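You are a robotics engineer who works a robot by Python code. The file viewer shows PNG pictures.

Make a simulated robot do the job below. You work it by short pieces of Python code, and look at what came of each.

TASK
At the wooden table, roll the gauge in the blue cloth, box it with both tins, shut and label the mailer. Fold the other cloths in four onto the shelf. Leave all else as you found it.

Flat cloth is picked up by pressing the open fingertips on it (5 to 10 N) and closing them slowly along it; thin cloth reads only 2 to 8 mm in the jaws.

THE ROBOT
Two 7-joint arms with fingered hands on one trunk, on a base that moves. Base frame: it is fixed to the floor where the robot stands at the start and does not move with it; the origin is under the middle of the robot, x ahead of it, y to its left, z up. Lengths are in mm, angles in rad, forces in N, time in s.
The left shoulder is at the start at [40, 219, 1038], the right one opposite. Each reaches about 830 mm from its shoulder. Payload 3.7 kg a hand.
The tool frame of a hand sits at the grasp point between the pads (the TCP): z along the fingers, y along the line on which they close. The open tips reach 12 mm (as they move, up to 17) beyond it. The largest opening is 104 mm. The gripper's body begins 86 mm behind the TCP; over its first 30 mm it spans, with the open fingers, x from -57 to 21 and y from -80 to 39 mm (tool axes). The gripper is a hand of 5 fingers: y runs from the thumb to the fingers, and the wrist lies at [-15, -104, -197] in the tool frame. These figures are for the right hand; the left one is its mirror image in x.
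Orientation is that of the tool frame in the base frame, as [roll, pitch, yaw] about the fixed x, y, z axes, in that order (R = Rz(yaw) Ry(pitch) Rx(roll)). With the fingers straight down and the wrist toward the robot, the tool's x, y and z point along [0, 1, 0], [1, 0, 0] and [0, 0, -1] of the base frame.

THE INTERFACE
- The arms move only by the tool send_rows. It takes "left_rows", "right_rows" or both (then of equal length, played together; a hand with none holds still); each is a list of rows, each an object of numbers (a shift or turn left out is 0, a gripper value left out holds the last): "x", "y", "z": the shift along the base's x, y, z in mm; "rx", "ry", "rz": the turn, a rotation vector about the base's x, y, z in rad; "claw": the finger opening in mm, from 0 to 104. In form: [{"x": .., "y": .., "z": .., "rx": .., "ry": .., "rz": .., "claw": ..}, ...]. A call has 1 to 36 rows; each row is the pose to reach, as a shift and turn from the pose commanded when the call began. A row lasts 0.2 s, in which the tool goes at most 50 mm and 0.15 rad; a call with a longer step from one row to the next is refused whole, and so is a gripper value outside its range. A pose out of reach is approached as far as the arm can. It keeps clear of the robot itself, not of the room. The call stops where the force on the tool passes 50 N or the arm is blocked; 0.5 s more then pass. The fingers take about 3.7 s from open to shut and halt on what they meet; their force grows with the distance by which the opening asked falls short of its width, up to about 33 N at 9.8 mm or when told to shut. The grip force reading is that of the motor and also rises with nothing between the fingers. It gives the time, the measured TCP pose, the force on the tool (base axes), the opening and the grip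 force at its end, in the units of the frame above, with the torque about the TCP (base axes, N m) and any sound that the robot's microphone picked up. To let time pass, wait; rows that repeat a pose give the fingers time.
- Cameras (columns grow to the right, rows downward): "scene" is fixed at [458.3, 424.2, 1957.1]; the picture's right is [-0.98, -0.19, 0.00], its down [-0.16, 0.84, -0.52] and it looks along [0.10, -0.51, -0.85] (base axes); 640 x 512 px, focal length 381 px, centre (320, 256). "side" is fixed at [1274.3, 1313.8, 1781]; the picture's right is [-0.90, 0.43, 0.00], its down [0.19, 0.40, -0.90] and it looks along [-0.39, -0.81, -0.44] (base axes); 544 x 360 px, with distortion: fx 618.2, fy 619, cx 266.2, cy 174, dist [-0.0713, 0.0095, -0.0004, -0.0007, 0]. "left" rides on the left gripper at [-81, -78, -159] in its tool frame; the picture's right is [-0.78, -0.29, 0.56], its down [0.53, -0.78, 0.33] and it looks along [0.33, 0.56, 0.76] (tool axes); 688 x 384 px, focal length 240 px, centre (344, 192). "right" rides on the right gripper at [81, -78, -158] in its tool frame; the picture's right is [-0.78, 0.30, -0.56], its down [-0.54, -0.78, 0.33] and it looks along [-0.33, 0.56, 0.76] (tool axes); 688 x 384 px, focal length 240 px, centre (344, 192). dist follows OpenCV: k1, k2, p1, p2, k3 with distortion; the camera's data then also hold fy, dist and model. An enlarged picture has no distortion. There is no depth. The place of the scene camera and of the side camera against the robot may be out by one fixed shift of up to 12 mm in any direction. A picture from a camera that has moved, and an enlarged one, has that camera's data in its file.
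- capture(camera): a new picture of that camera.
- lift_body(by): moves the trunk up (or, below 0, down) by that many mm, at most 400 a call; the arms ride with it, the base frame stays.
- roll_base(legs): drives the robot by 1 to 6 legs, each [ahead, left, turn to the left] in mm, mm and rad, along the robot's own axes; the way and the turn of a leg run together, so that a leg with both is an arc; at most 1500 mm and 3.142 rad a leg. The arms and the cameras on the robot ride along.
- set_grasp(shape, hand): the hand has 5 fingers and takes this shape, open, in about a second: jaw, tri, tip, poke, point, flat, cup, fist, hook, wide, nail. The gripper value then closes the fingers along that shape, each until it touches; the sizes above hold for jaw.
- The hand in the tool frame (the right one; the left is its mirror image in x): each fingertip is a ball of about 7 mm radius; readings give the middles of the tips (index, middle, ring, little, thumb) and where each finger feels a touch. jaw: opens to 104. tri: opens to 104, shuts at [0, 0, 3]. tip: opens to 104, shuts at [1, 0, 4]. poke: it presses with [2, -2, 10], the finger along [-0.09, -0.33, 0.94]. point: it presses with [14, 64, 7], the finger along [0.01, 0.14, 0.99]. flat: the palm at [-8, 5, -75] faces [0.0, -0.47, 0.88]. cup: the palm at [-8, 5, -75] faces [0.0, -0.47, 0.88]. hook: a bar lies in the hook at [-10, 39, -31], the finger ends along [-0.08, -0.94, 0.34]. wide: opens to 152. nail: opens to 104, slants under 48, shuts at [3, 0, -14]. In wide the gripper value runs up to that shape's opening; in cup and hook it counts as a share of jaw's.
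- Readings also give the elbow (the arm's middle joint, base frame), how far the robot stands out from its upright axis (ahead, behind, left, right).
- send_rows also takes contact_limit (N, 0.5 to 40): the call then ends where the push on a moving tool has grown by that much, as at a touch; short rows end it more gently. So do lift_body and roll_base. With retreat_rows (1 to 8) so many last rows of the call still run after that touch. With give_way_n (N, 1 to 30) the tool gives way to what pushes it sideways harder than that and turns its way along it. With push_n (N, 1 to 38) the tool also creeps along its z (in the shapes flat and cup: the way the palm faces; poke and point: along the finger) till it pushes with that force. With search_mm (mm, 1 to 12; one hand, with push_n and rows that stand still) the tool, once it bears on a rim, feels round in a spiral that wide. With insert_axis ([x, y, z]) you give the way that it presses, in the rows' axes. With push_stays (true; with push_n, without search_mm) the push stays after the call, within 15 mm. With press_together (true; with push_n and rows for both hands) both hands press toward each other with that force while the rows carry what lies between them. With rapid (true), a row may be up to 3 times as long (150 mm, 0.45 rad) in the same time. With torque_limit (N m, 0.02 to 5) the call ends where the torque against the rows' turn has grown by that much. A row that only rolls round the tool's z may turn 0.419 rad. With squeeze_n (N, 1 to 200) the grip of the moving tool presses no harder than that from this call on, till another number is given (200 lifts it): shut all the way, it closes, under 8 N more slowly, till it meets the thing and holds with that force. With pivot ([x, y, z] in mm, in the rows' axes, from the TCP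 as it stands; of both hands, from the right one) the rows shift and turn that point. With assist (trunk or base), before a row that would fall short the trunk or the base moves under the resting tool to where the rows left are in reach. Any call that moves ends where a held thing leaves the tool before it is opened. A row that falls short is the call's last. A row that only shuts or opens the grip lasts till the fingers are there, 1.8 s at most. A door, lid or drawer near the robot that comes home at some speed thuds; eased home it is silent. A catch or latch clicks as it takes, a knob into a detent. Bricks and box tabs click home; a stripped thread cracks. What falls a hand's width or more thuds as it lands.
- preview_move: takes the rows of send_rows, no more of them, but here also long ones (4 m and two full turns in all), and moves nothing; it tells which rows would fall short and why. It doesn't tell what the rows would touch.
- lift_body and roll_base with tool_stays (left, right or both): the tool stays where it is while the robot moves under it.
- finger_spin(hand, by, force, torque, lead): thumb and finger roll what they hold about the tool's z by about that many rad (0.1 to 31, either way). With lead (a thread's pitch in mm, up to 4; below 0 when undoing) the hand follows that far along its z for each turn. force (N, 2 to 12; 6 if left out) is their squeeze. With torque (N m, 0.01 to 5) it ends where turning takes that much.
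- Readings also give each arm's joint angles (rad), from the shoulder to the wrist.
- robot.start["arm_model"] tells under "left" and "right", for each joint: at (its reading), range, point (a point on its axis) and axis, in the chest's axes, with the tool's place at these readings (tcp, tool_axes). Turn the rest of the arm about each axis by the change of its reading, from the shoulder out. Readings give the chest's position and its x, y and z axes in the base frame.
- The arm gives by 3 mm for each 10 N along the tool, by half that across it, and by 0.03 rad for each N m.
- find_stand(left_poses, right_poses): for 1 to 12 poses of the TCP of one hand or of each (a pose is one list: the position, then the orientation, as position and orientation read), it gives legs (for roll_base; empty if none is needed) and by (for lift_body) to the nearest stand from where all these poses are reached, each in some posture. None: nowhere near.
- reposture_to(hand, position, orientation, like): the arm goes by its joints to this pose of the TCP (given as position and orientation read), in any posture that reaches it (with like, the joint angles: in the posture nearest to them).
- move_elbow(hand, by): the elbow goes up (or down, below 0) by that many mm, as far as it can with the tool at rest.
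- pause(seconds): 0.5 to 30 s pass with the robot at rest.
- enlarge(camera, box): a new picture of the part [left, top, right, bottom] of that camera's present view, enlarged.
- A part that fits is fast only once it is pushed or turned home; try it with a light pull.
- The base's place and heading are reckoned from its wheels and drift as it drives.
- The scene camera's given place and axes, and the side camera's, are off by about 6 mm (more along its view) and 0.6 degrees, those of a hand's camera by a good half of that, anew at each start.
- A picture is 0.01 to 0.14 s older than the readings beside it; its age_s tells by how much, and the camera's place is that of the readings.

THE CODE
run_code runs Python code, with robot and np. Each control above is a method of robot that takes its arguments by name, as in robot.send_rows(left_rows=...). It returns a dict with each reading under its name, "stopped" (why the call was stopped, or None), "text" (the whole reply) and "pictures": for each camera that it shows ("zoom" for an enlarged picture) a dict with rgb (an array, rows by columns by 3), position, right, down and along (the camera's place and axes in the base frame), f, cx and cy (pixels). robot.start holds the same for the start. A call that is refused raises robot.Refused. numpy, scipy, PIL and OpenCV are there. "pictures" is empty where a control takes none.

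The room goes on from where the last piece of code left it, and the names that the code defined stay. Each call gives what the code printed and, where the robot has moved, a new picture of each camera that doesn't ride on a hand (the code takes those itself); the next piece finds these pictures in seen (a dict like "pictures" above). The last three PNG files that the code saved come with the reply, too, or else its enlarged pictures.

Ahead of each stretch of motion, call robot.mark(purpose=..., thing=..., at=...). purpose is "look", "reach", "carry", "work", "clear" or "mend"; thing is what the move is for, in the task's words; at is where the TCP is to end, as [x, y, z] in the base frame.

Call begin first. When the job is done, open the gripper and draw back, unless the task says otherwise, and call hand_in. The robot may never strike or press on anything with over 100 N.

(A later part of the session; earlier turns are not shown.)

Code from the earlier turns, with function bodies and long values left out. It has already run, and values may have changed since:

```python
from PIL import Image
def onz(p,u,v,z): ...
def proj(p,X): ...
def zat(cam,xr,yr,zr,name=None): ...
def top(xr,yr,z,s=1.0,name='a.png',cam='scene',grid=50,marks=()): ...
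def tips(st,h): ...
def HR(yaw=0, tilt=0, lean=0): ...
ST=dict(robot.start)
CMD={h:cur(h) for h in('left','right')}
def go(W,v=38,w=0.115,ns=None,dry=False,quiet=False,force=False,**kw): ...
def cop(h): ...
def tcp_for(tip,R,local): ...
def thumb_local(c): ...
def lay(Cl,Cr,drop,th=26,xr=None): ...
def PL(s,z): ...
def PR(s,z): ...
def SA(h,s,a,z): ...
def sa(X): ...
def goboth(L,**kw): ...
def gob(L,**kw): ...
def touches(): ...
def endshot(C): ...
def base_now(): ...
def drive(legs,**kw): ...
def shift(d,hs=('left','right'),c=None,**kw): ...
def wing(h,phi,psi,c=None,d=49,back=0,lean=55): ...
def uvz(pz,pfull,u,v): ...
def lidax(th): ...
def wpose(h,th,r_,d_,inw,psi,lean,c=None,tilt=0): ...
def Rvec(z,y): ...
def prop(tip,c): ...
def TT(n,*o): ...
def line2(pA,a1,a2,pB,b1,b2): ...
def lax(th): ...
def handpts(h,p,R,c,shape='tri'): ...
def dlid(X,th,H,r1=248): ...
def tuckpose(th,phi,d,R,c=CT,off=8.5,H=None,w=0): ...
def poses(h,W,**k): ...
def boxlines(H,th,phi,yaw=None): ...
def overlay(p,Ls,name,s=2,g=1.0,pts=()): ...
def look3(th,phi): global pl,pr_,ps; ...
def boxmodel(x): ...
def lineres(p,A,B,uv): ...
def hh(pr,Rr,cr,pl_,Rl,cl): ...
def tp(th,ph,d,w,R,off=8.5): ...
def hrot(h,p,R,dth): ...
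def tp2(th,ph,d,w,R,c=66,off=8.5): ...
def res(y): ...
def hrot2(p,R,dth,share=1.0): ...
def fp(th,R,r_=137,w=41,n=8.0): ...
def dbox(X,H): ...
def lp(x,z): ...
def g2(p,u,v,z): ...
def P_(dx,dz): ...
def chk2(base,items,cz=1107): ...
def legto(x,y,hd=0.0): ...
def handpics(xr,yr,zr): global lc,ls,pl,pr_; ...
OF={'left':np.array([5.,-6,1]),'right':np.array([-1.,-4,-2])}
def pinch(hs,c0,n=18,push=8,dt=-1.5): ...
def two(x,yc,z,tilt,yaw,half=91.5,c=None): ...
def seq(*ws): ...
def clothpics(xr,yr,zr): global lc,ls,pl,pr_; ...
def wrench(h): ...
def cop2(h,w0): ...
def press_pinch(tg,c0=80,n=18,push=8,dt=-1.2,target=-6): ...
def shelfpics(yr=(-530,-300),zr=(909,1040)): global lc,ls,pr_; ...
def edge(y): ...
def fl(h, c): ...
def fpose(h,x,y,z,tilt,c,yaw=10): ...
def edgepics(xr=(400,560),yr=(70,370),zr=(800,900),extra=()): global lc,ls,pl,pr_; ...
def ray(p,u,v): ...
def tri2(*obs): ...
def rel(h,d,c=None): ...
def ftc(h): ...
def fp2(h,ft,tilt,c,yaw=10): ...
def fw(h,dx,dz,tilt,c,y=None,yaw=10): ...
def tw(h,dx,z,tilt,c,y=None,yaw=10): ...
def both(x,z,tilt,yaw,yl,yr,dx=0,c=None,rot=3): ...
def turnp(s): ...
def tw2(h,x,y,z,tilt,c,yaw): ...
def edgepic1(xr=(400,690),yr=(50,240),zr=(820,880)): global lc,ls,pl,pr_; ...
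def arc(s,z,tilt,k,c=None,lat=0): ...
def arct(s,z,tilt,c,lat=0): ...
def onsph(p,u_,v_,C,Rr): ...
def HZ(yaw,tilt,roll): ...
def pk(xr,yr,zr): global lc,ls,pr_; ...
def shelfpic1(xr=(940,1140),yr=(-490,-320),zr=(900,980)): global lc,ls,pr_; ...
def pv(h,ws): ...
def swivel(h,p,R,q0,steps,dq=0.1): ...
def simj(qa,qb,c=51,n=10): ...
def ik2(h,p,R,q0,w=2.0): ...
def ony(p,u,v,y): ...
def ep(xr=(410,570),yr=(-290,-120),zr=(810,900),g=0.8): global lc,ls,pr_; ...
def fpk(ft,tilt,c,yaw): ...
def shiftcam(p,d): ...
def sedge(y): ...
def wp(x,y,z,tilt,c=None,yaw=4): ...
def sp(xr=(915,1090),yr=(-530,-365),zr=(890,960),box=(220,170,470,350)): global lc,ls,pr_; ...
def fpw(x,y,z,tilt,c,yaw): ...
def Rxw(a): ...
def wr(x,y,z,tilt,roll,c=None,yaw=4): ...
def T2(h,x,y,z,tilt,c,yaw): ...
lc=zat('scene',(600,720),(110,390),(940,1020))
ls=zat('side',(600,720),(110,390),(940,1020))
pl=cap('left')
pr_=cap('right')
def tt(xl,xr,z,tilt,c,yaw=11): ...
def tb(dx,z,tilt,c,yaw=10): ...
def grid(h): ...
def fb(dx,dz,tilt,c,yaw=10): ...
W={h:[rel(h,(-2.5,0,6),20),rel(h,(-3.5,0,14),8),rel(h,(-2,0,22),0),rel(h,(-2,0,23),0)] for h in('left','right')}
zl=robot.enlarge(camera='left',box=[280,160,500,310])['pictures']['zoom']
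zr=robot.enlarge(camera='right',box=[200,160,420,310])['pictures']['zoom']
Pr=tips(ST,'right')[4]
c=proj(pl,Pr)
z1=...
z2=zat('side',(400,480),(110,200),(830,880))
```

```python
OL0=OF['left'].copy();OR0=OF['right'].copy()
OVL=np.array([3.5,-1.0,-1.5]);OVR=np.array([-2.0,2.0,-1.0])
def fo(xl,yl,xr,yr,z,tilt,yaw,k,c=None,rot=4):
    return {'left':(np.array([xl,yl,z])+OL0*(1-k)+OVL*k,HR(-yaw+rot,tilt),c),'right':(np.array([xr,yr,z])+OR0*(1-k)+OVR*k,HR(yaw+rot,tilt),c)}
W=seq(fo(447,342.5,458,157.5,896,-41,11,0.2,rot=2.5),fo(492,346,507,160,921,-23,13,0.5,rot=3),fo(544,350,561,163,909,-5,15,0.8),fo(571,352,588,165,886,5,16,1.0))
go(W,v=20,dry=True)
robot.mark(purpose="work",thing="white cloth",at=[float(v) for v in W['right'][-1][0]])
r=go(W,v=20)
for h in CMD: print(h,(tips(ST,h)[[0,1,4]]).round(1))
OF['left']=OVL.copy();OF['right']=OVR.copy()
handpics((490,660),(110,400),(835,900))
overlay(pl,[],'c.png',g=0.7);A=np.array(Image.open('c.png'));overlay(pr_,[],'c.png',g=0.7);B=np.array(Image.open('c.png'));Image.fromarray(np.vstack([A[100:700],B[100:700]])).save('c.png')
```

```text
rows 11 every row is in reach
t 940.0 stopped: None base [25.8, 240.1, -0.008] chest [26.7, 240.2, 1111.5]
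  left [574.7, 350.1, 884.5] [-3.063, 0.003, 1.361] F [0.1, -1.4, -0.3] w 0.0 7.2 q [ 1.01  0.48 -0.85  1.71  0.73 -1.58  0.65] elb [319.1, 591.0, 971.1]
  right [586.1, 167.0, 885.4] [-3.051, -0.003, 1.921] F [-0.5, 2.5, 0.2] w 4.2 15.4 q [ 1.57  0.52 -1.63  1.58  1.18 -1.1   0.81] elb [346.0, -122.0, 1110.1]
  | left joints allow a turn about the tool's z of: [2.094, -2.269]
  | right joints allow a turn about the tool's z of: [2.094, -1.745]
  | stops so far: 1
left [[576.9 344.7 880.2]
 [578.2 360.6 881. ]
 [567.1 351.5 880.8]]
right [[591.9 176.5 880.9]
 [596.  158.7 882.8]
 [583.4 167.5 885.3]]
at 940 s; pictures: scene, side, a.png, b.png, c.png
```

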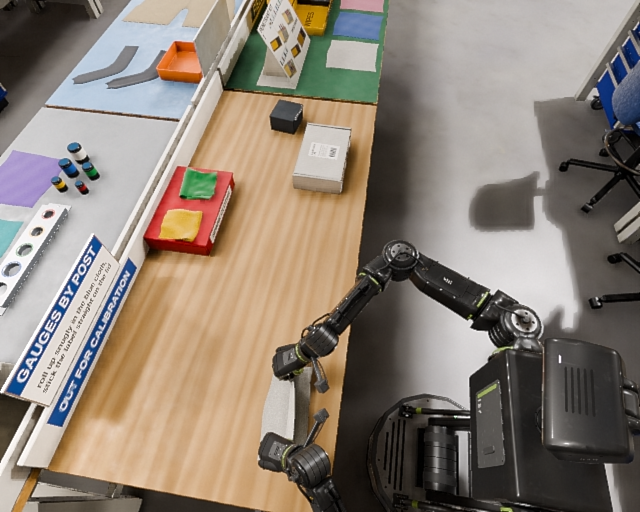

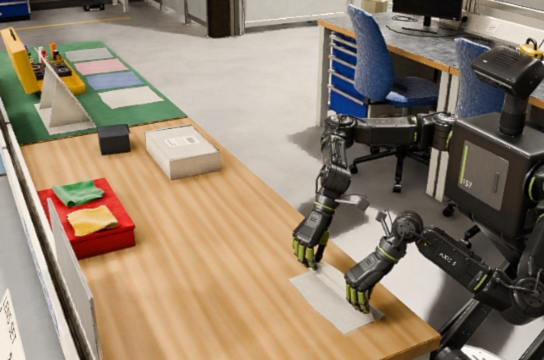

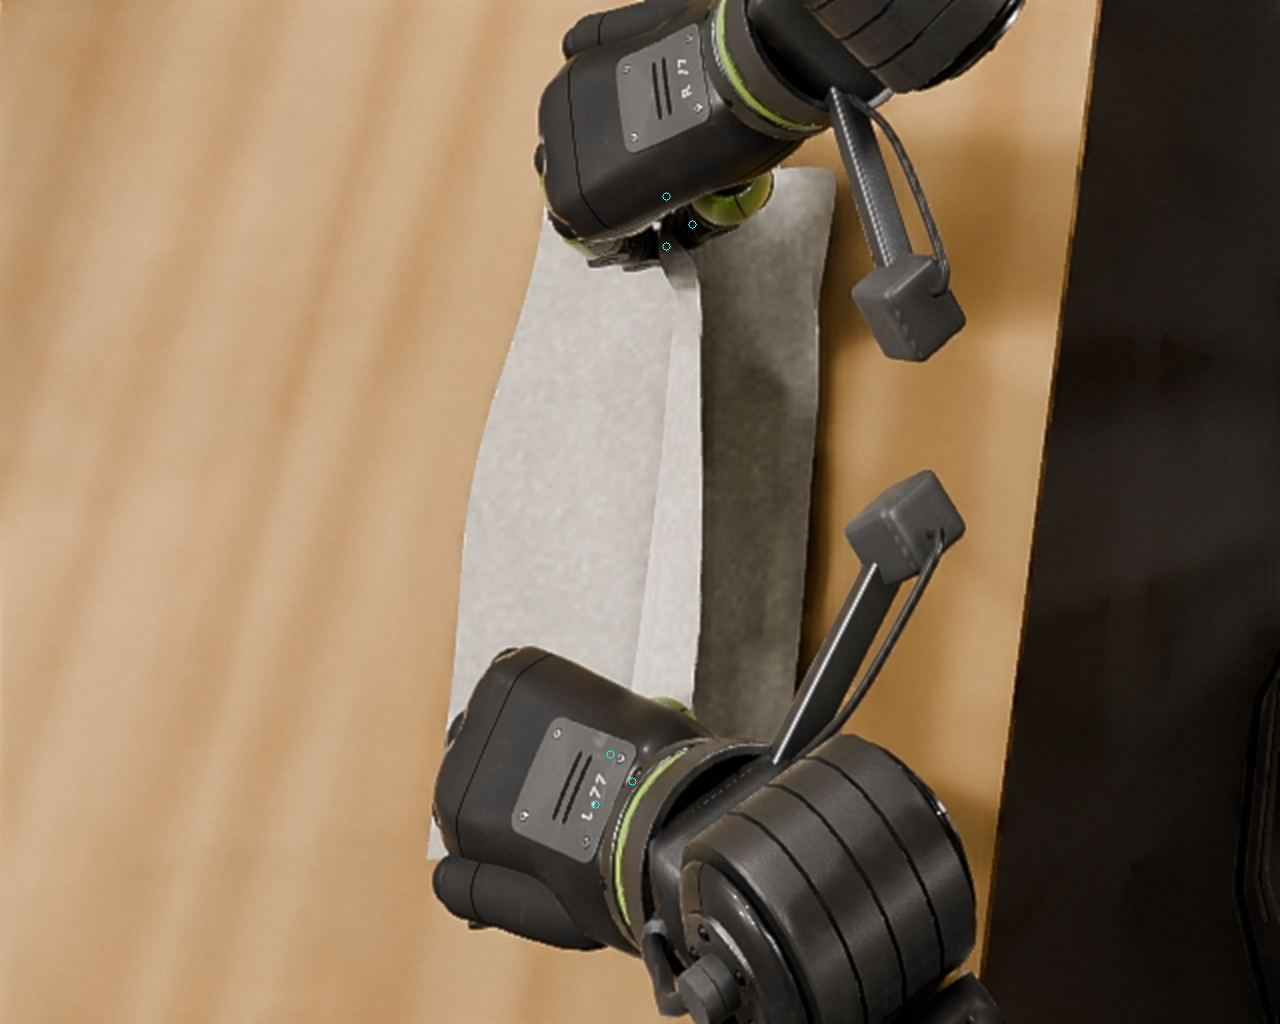

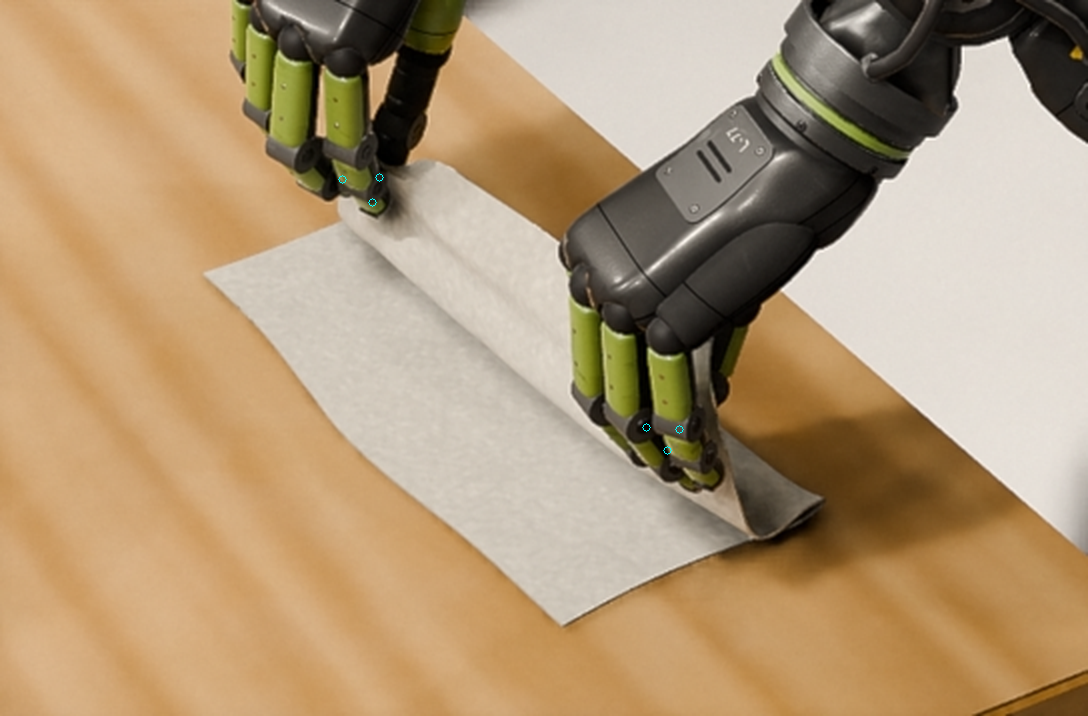

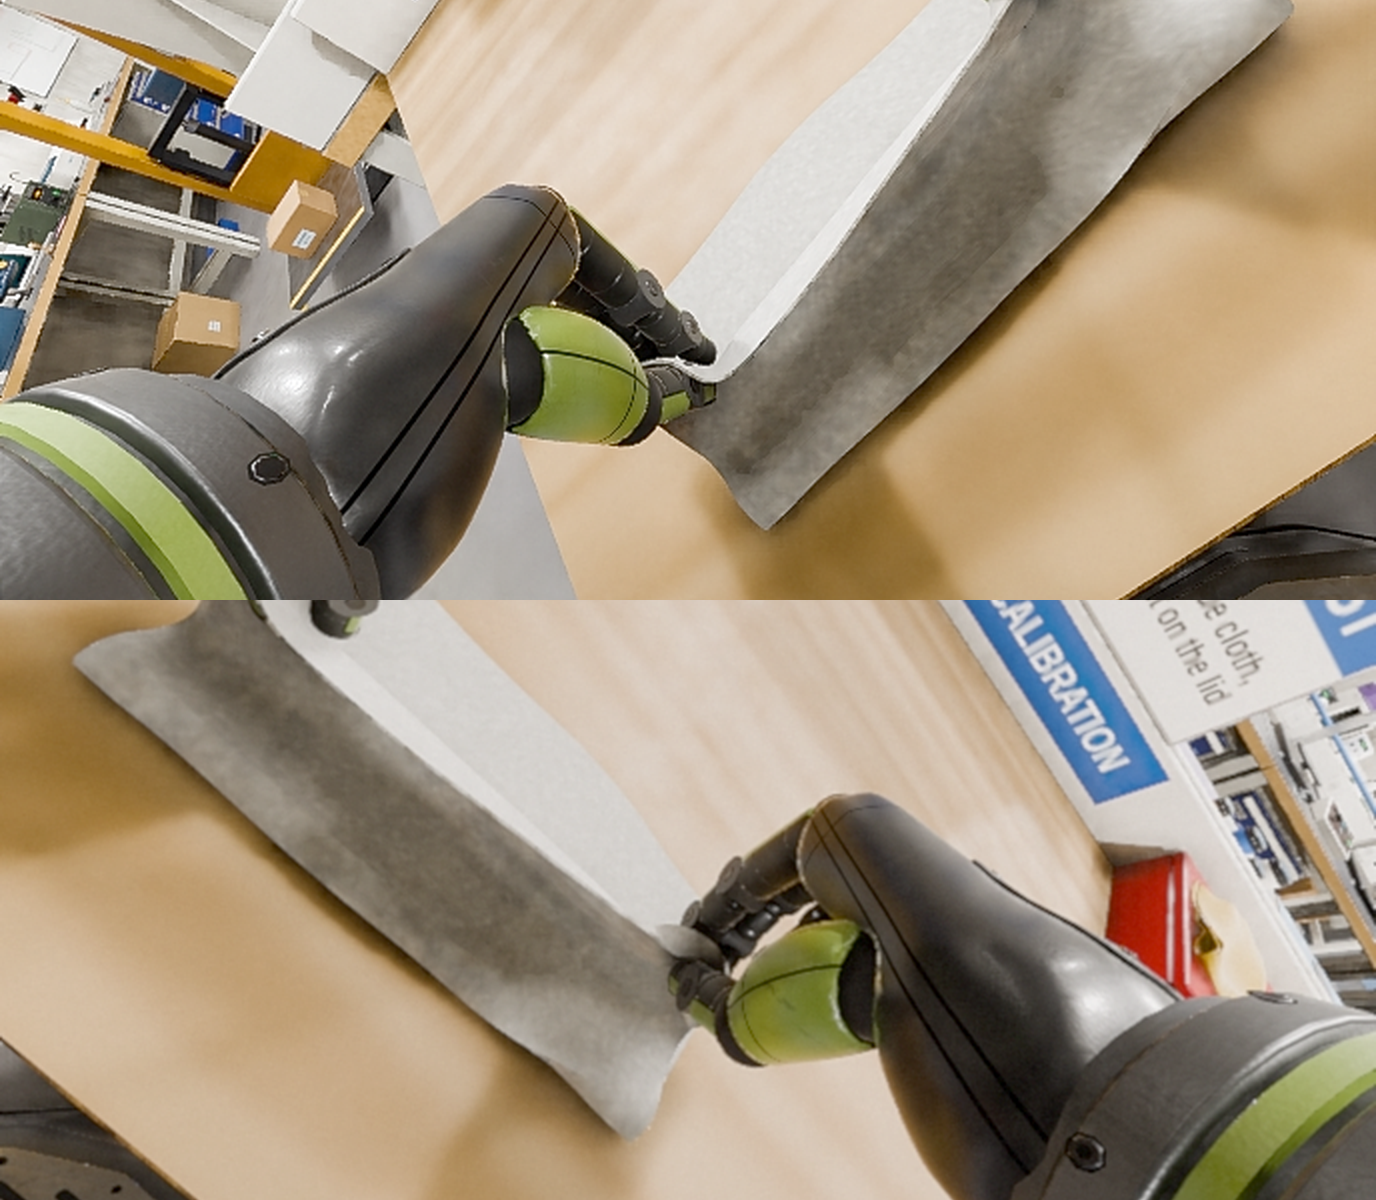

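```python
top((460,700),(90,410),843,2.9,'a.png',grid=20)
print('far-right',onz(ls,204/2,273/2,841),'far-left',onz(ls,564/2,626/2,841),onz(lc,427/2,858/2,841))
print('fold L',onz(ls,826/2,500/2,848),'fold R',onz(lc,837/2,172/2,848),'fold mid',onz(lc,812/2,500/2,848),'far mid',onz(lc,466/2,520/2,841))
print('touchdown L',onz(ls,752/2,540/2,843))
```

```text
far-right [650.76 138.13 841.  ] far-left [632.57 387.53 841.  ] [632.71 386.76 841.  ]
fold L [510.21 375.7  848.  ] fold R [538.41 125.95 848.  ] fold mid [523.42 246.61 848.  ] far mid [648.87 276.67 841.  ]
touchdown L [544.85 378.29 843.  ]
at 940 s; pictures: a.png
```

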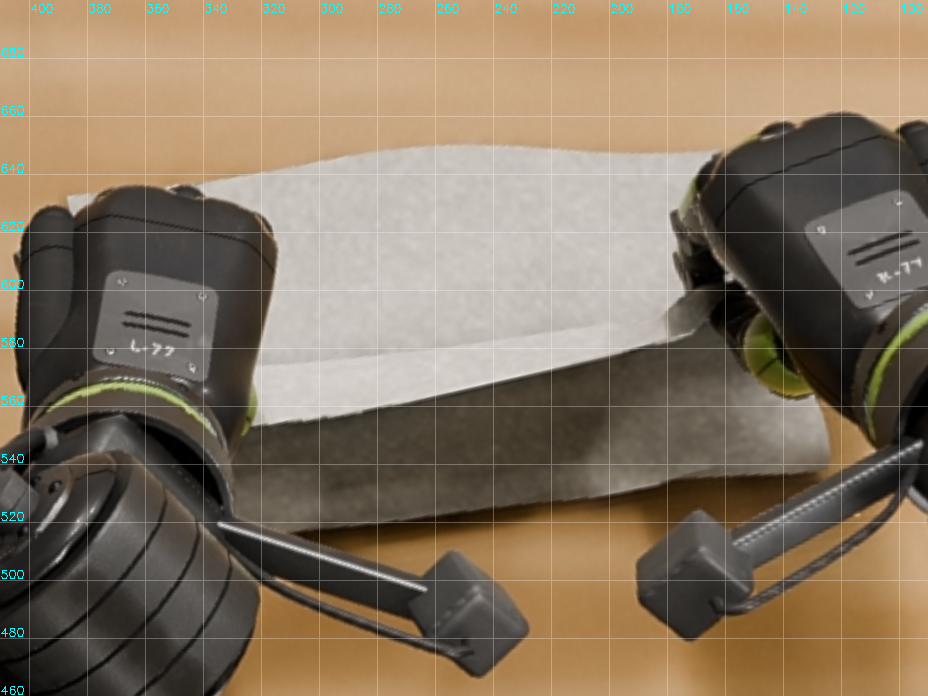

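```python
W=seq(fo(582,353,595,165.5,873,7,16,1.0),fo(589,354,599,166,861,8,16,1.0))
go(W,v=8,dry=True)
r=go(W,v=8)
handpics((490,660),(110,400),(835,900))
overlay(pl,[],'c.png',g=0.7);A=np.array(Image.open('c.png'));overlay(pr_,[],'c.png',g=0.7);B=np.array(Image.open('c.png'));Image.fromarray(np.vstack([A[100:700],B[100:700]])).save('c.png')
top((460,700),(90,410),846,2.9,'a.png',grid=20)
```

```text
rows 5 every row is in reach
t 942.5 stopped: None base [25.8, 240.1, -0.008] chest [27.6, 240.3, 1115.7]
  left [593.2, 352.8, 859.5] [-3.007, 0.003, 1.363] F [0.0, -1.7, -0.5] w 0.0 6.1 q [ 1.01  0.44 -0.87  1.57  0.73 -1.53  0.59] elb [322.1, 579.0, 971.8]
  right [597.6, 167.5, 860.4] [-3.006, -0.005, 1.919] F [-0.9, 2.7, 0.4] w 4.2 14.7 q [ 1.52  0.47 -1.65  1.47  1.2  -1.07  0.75] elb [353.0, -106.8, 1102.1]
  | left joints allow a turn about the tool's z of: [1.745, -1.92]
  | right joints allow a turn about the tool's z of: [1.92, -1.396]
  | stops so far: 1
at 943 s; pictures: scene, side, b.png, c.png, a.png
```

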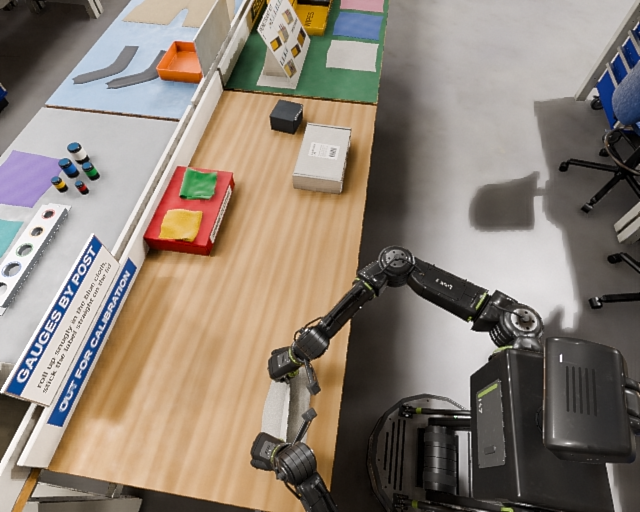

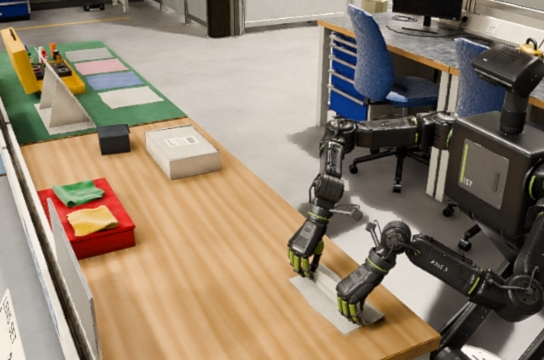

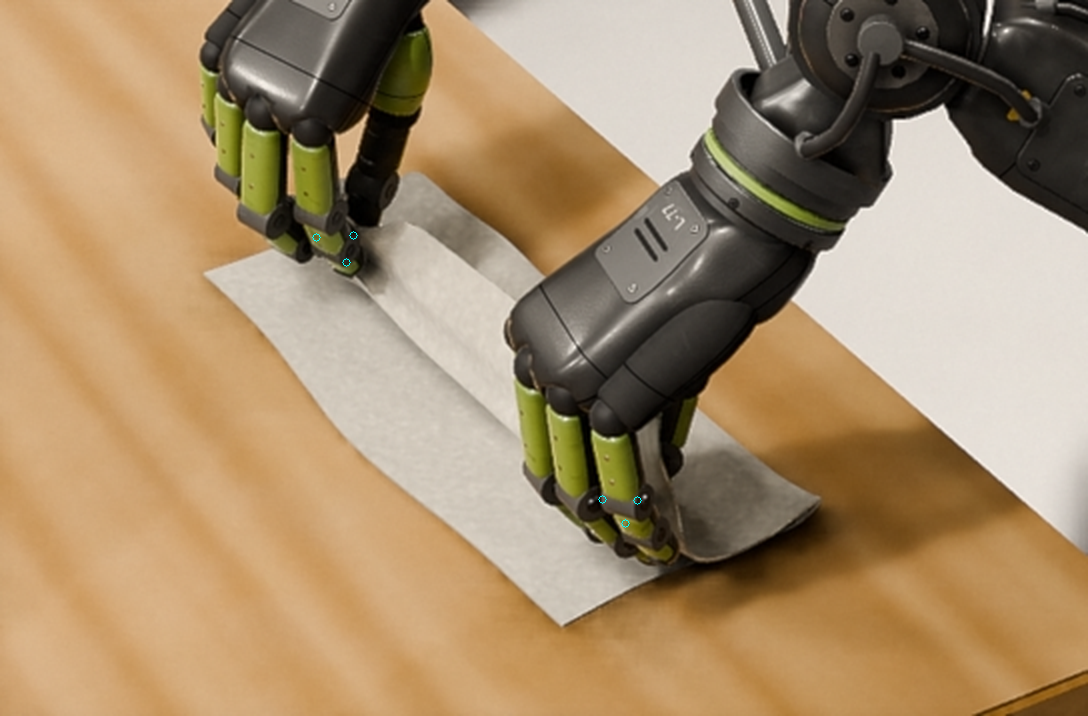

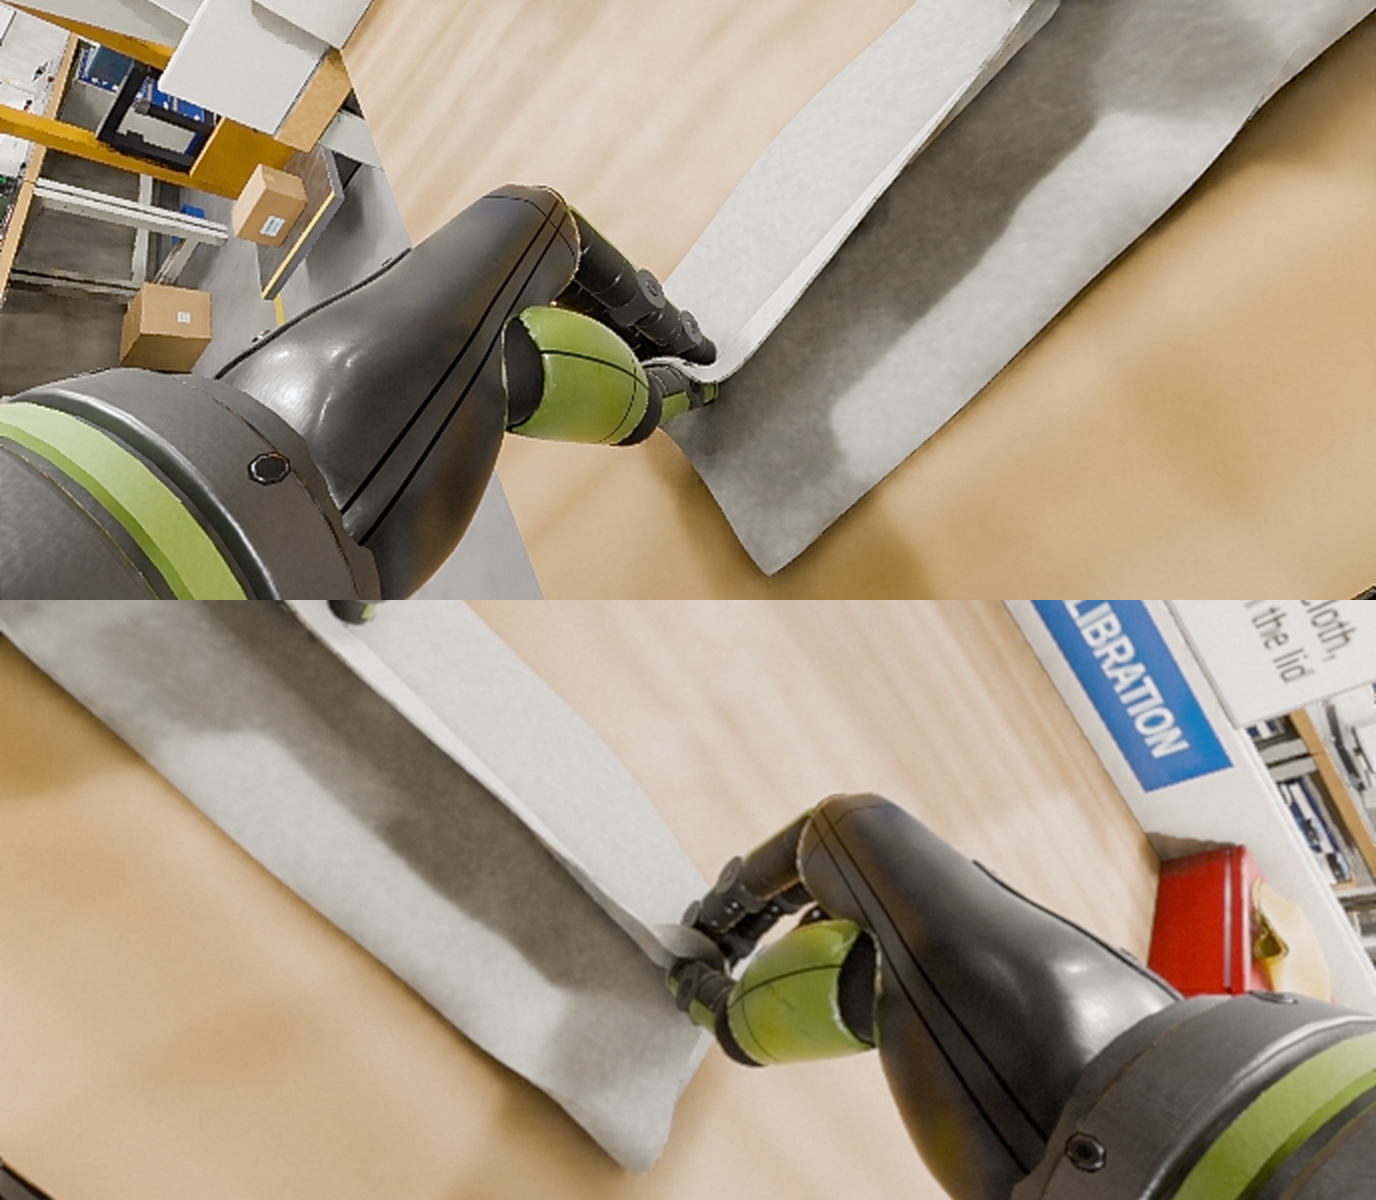

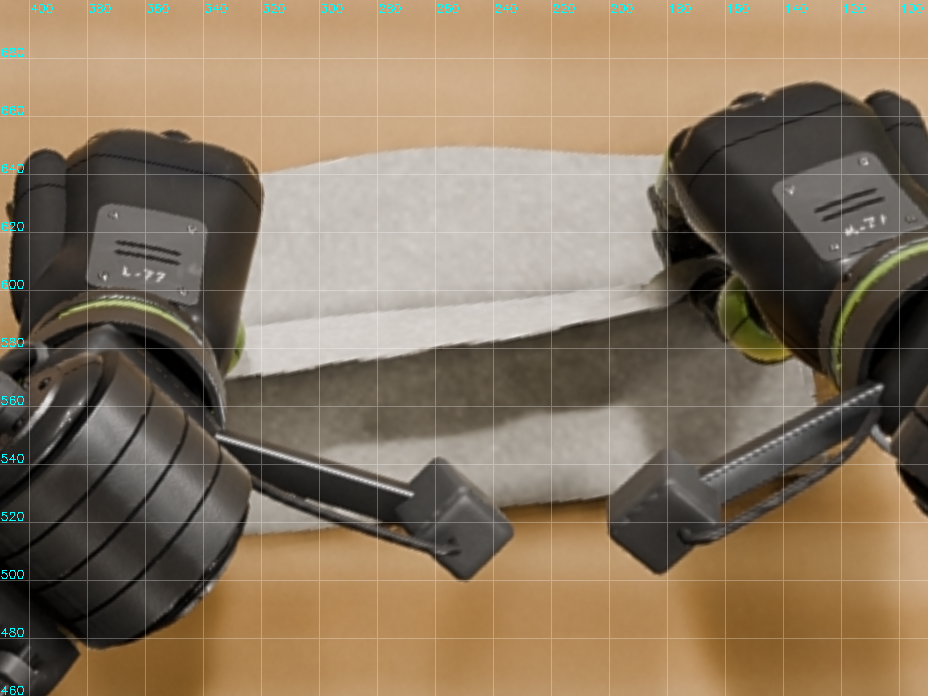

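```python
T0={h:CMD[h][0]+CMD[h][1]@thumb_local(0) for h in CMD};print(T0)
U=np.array([np.cos(np.radians(4)),np.sin(np.radians(4)),0])
def ob(s,dz,tilt,c):
    o={}
    for h,yw in(('left',-12),('right',20)):
        R=HR(yw,tilt);o[h]=(tcp_for(T0[h]+U*s+[0,0,dz],R,thumb_local(c)),R,c)
    return o
robot.mark(purpose="work",thing="white cloth",at=[float(v) for v in ob(20,10,-3,62)['right'][0]])
r=go(seq(ob(0,2,5,22),ob(2,5,1,48),ob(12,8,-2,62),ob(20,10,-3,62)),v=8,ns=[4,4,3,1])
handpics((490,660),(110,400),(835,900))
overlay(pl,[],'c.png',g=0.7);A=np.array(Image.open('c.png'));overlay(pr_,[],'c.png',g=0.7);B=np.array(Image.open('c.png'));Image.fromarray(np.vstack([A[100:700],B[100:700]])).save('c.png')
top((460,700),(90,410),846,2.9,'a.png',grid=20)
```

```text
{'left': array([584.85, 354.63, 857.77]), 'right': array([589.65, 165.33, 858.27])}
t 945.8 stopped: None base [25.8, 240.1, -0.008] chest [27.5, 240.4, 1115.7]
  left [642.9, 348.0, 873.4] [3.086, 0.004, 1.363] F [0.0, 0.0, -0.3] w 60.8 0.0 q [ 1.01  0.42 -0.86  1.51  0.62 -1.34  0.56] elb [324.9, 573.9, 972.1]
  right [645.2, 179.4, 873.8] [3.093, 0.002, 1.918] F [-0.5, 0.8, 0.1] w 61.6 0.0 q [ 1.5   0.44 -1.62  1.41  1.04 -0.94  0.79] elb [356.1, -100.1, 1095.1]
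  | left joints allow a turn about the tool's z of: [1.571, -1.92]
  | right joints allow a turn about the tool's z of: [1.745, -1.396]
  | stops so far: 1
at 946 s; pictures: scene, side, b.png, c.png, a.png
```

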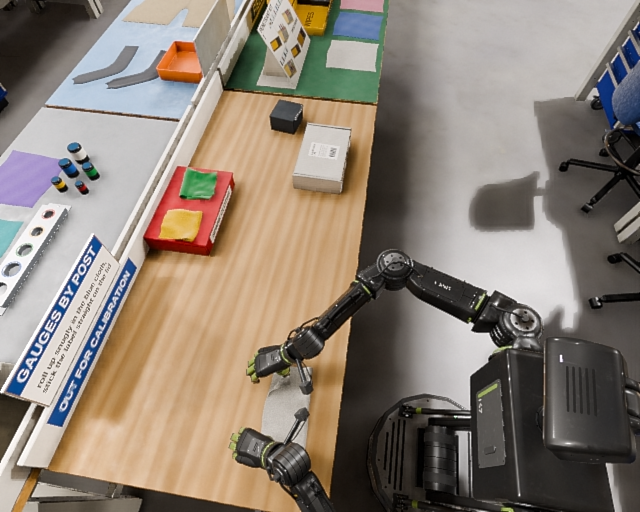

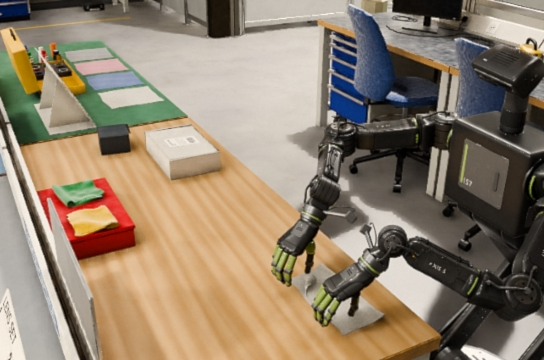

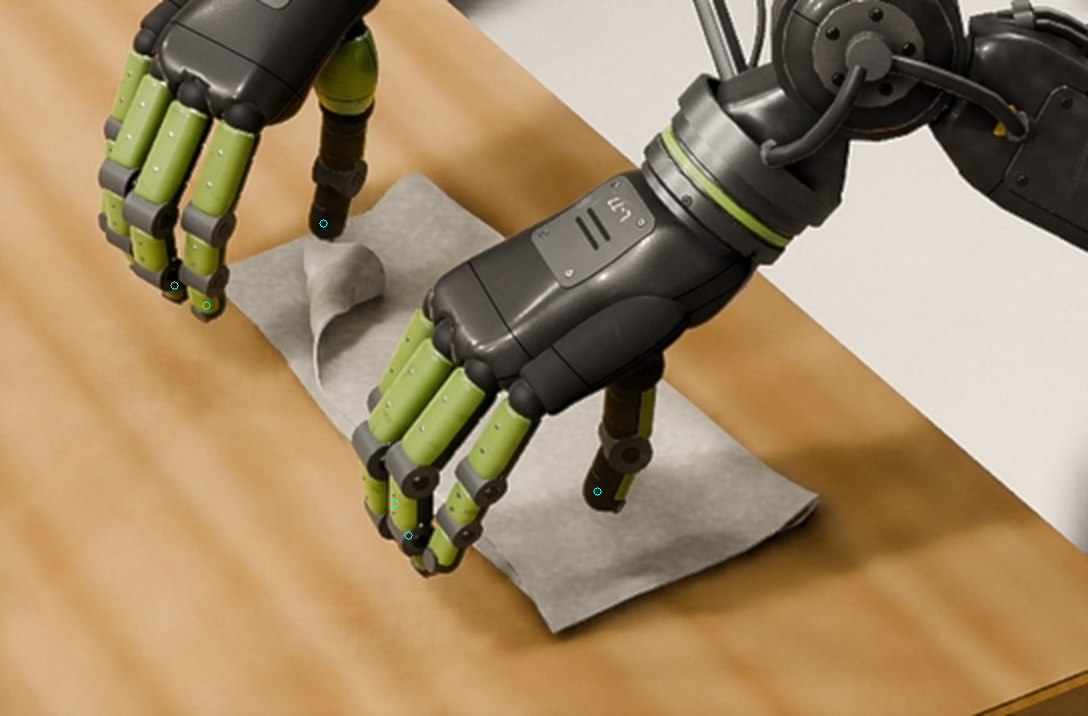

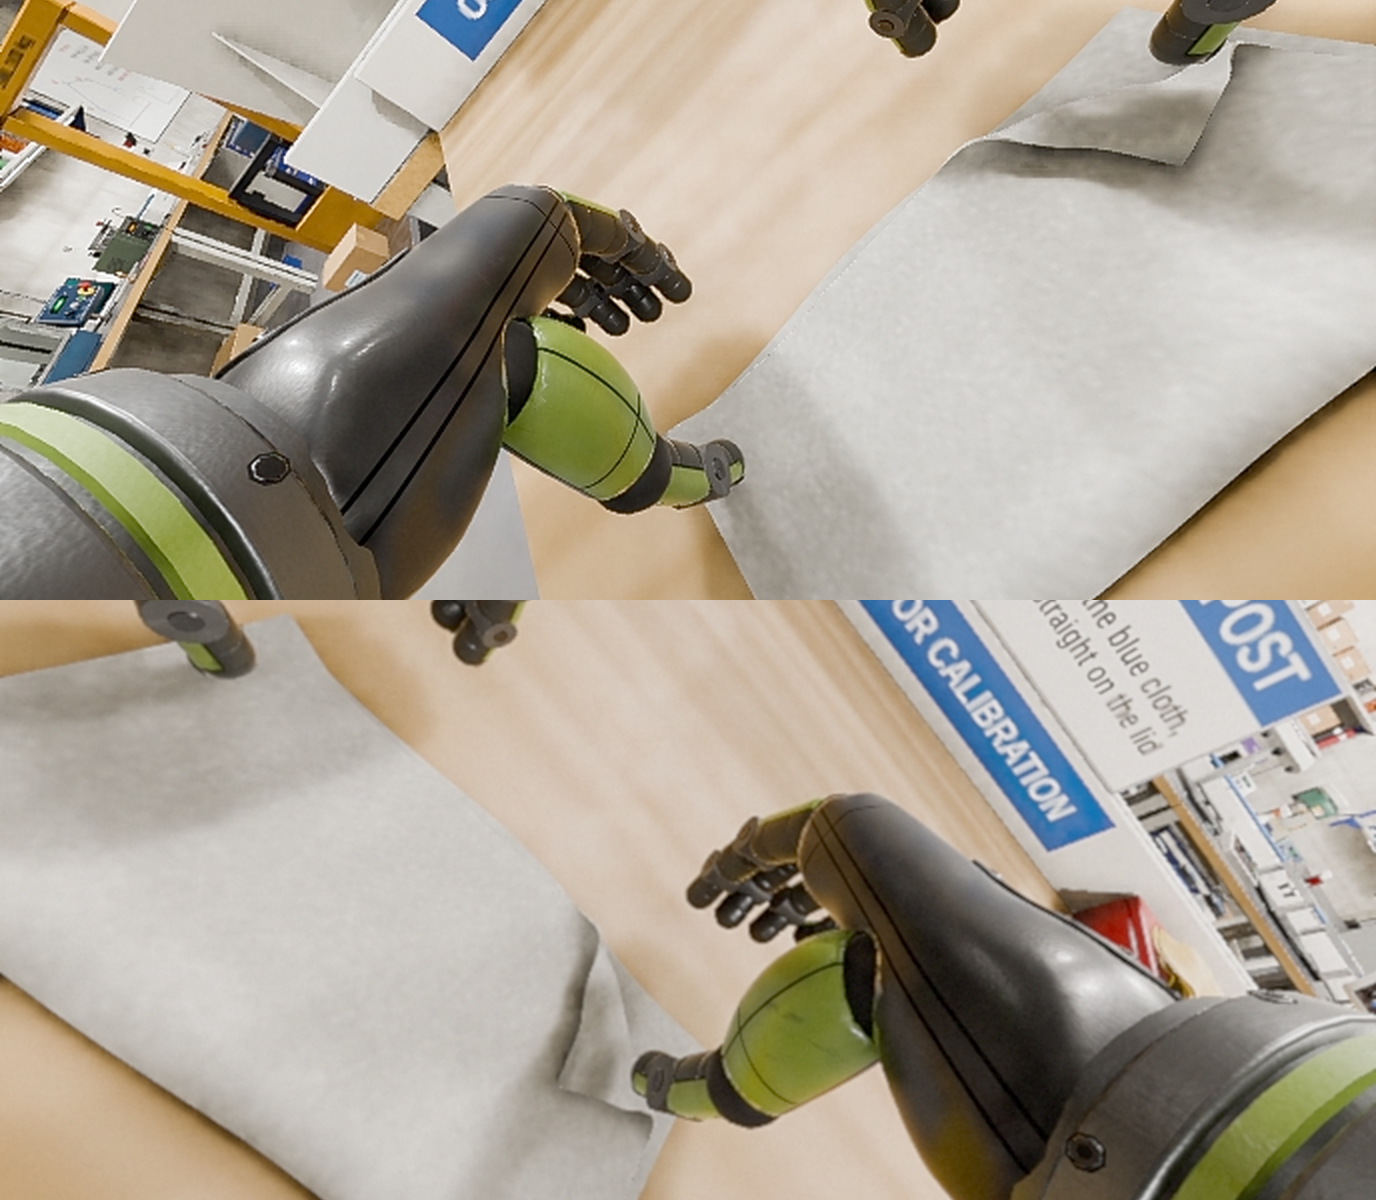

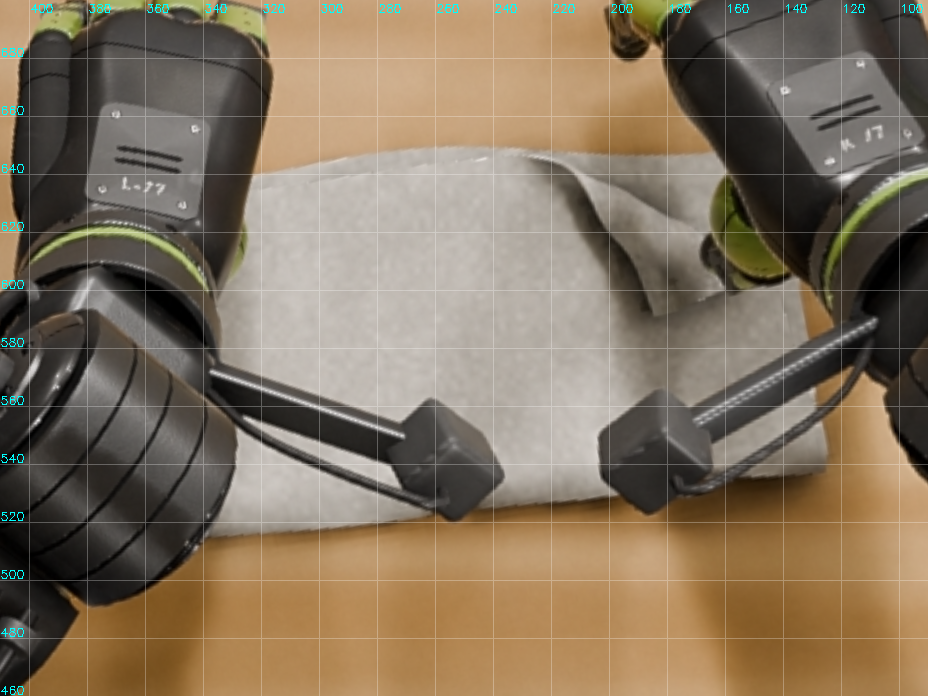

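```python
z2=zat('side',(560,660),(120,240),(838,875));overlay(z2,[],'a.png',g=0.8)
X=np.array([605,180,852.]);c=proj(pl,X);print(c)
z1=robot.enlarge(camera='left',box=[int(c[0]-110),max(0,int(c[1]-65)),min(688,int(c[0]+90)),int(c[1]+50)])['pictures']['zoom'];overlay(z1,[],'b.png',g=0.9)
c=proj(pr_,X)
z3=robot.enlarge(camera='right',box=[int(c[0]-100),max(0,int(c[1]-70)),min(688,int(c[0]+100)),int(c[1]+60)])['pictures']['zoom'];overlay(z3,[],'c.png',g=0.9)
```

```text
[574.58 114.5 ]
at 946 s; pictures: a.png, b.png, c.png
```

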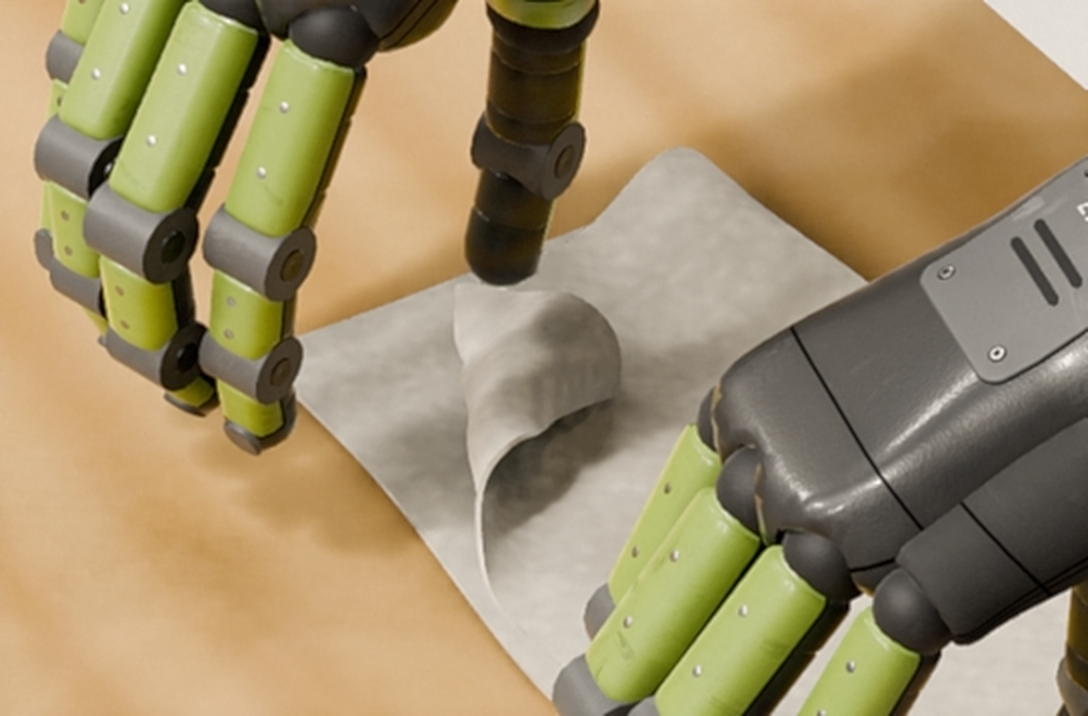

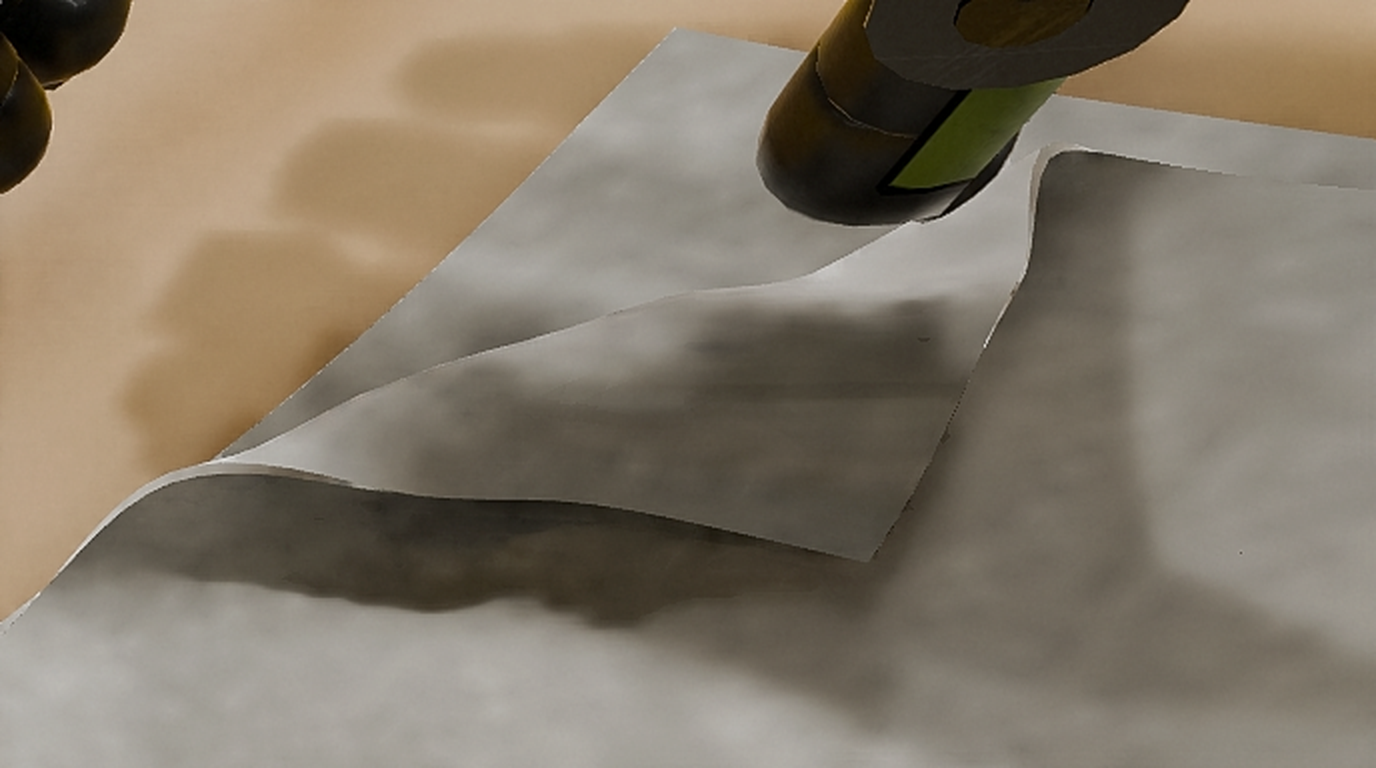

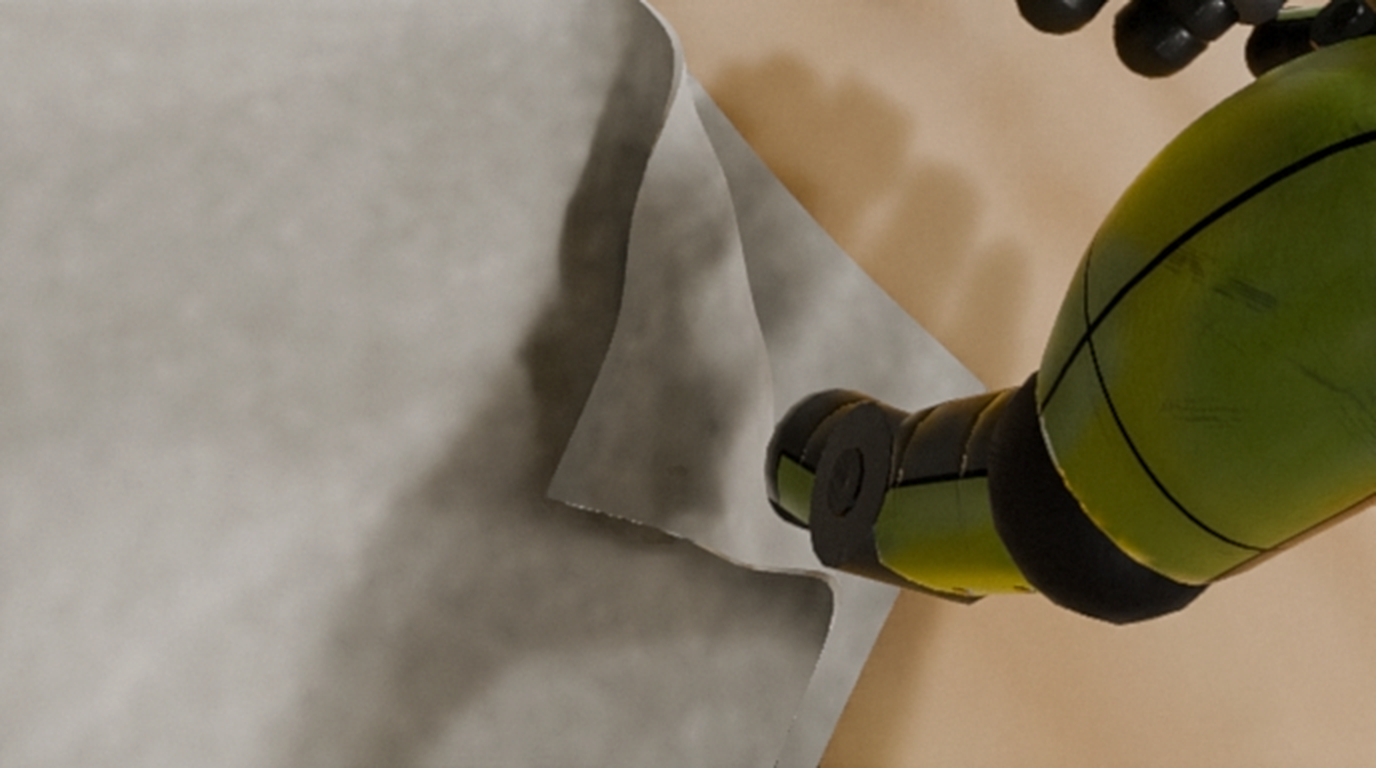

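```python
z1s=shiftcam(z1,OF['left']);z3s=shiftcam(z3,OF['right'])
print('tip',tri2((z1s,868,560),(z3s,548,497)),tri2((z1s,868,560),(z2,619,395)))
print('hem arch',tri2((z1s,430,497),(z3s,632,220)),tri2((z1s,430,497),(z2,530,435)))
print('side crease',tri2((z1s,1050,150),(z3s,832,580)))
print('thumb',tips(ST,'right')[4]-OF['right'],tri2((z1s,860,140),(z2,503,245)))
W={'right':[tw2('right',610,168,884,-4,62,20),tw2('right',592,186,888,-6,62,20)],
   'left':[rel('left',(0,4,22),66),(CMD['left'][0]+[-8,22,52],HR(-12,-6),72)]}
robot.mark(purpose="mend",thing="white cloth",at=[float(v) for v in W['right'][-1][0]])
r=go(W,v=16)
z2=zat('side',(560,660),(120,240),(838,875));overlay(z2,[],'a.png',g=0.8)
top((460,700),(90,410),846,2.9,'b.png',grid=20)
```

```text
tip (array([597.45, 175.59, 830.93]), [0.7, 0.7]) (array([593.22, 184.51, 844.43]), [1.3, 1.3])
hem arch (array([626.39, 195.54, 844.41]), [1.1, 1.1]) (array([622.45, 200.87, 853.93]), [0.7, 0.7])
side crease (array([612.65, 141.07, 844.22]), [0.5, 0.5])
thumb [610.51 164.65 870.51] (array([611.5 , 169.33, 875.33]), [0.3, 0.3])
t 947.3 stopped: None base [25.8, 240.1, -0.008] chest [27.3, 240.6, 1112.3]
  left [634.7, 369.6, 924.8] [3.037, 0.002, 1.361] F [0.0, -0.1, -0.6] w 70.8 0.1 q [ 1.06  0.5  -0.8   1.62  0.67 -1.42  0.56] elb [322.9, 595.1, 984.9]
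  right [625.8, 199.8, 894.1] [3.04, -0.005, 1.919] F [-0.1, 0.9, 0.2] w 61.6 0.0 q [ 1.55  0.46 -1.64  1.54  0.98 -0.97  0.93] elb [355.1, -103.9, 1105.2]
  | left joints allow a turn about the tool's z of: [1.745, -2.269]
  | right joints allow a turn about the tool's z of: [1.92, -1.571]
  | stops so far: 1
at 947 s; pictures: scene, side, a.png, b.png
```

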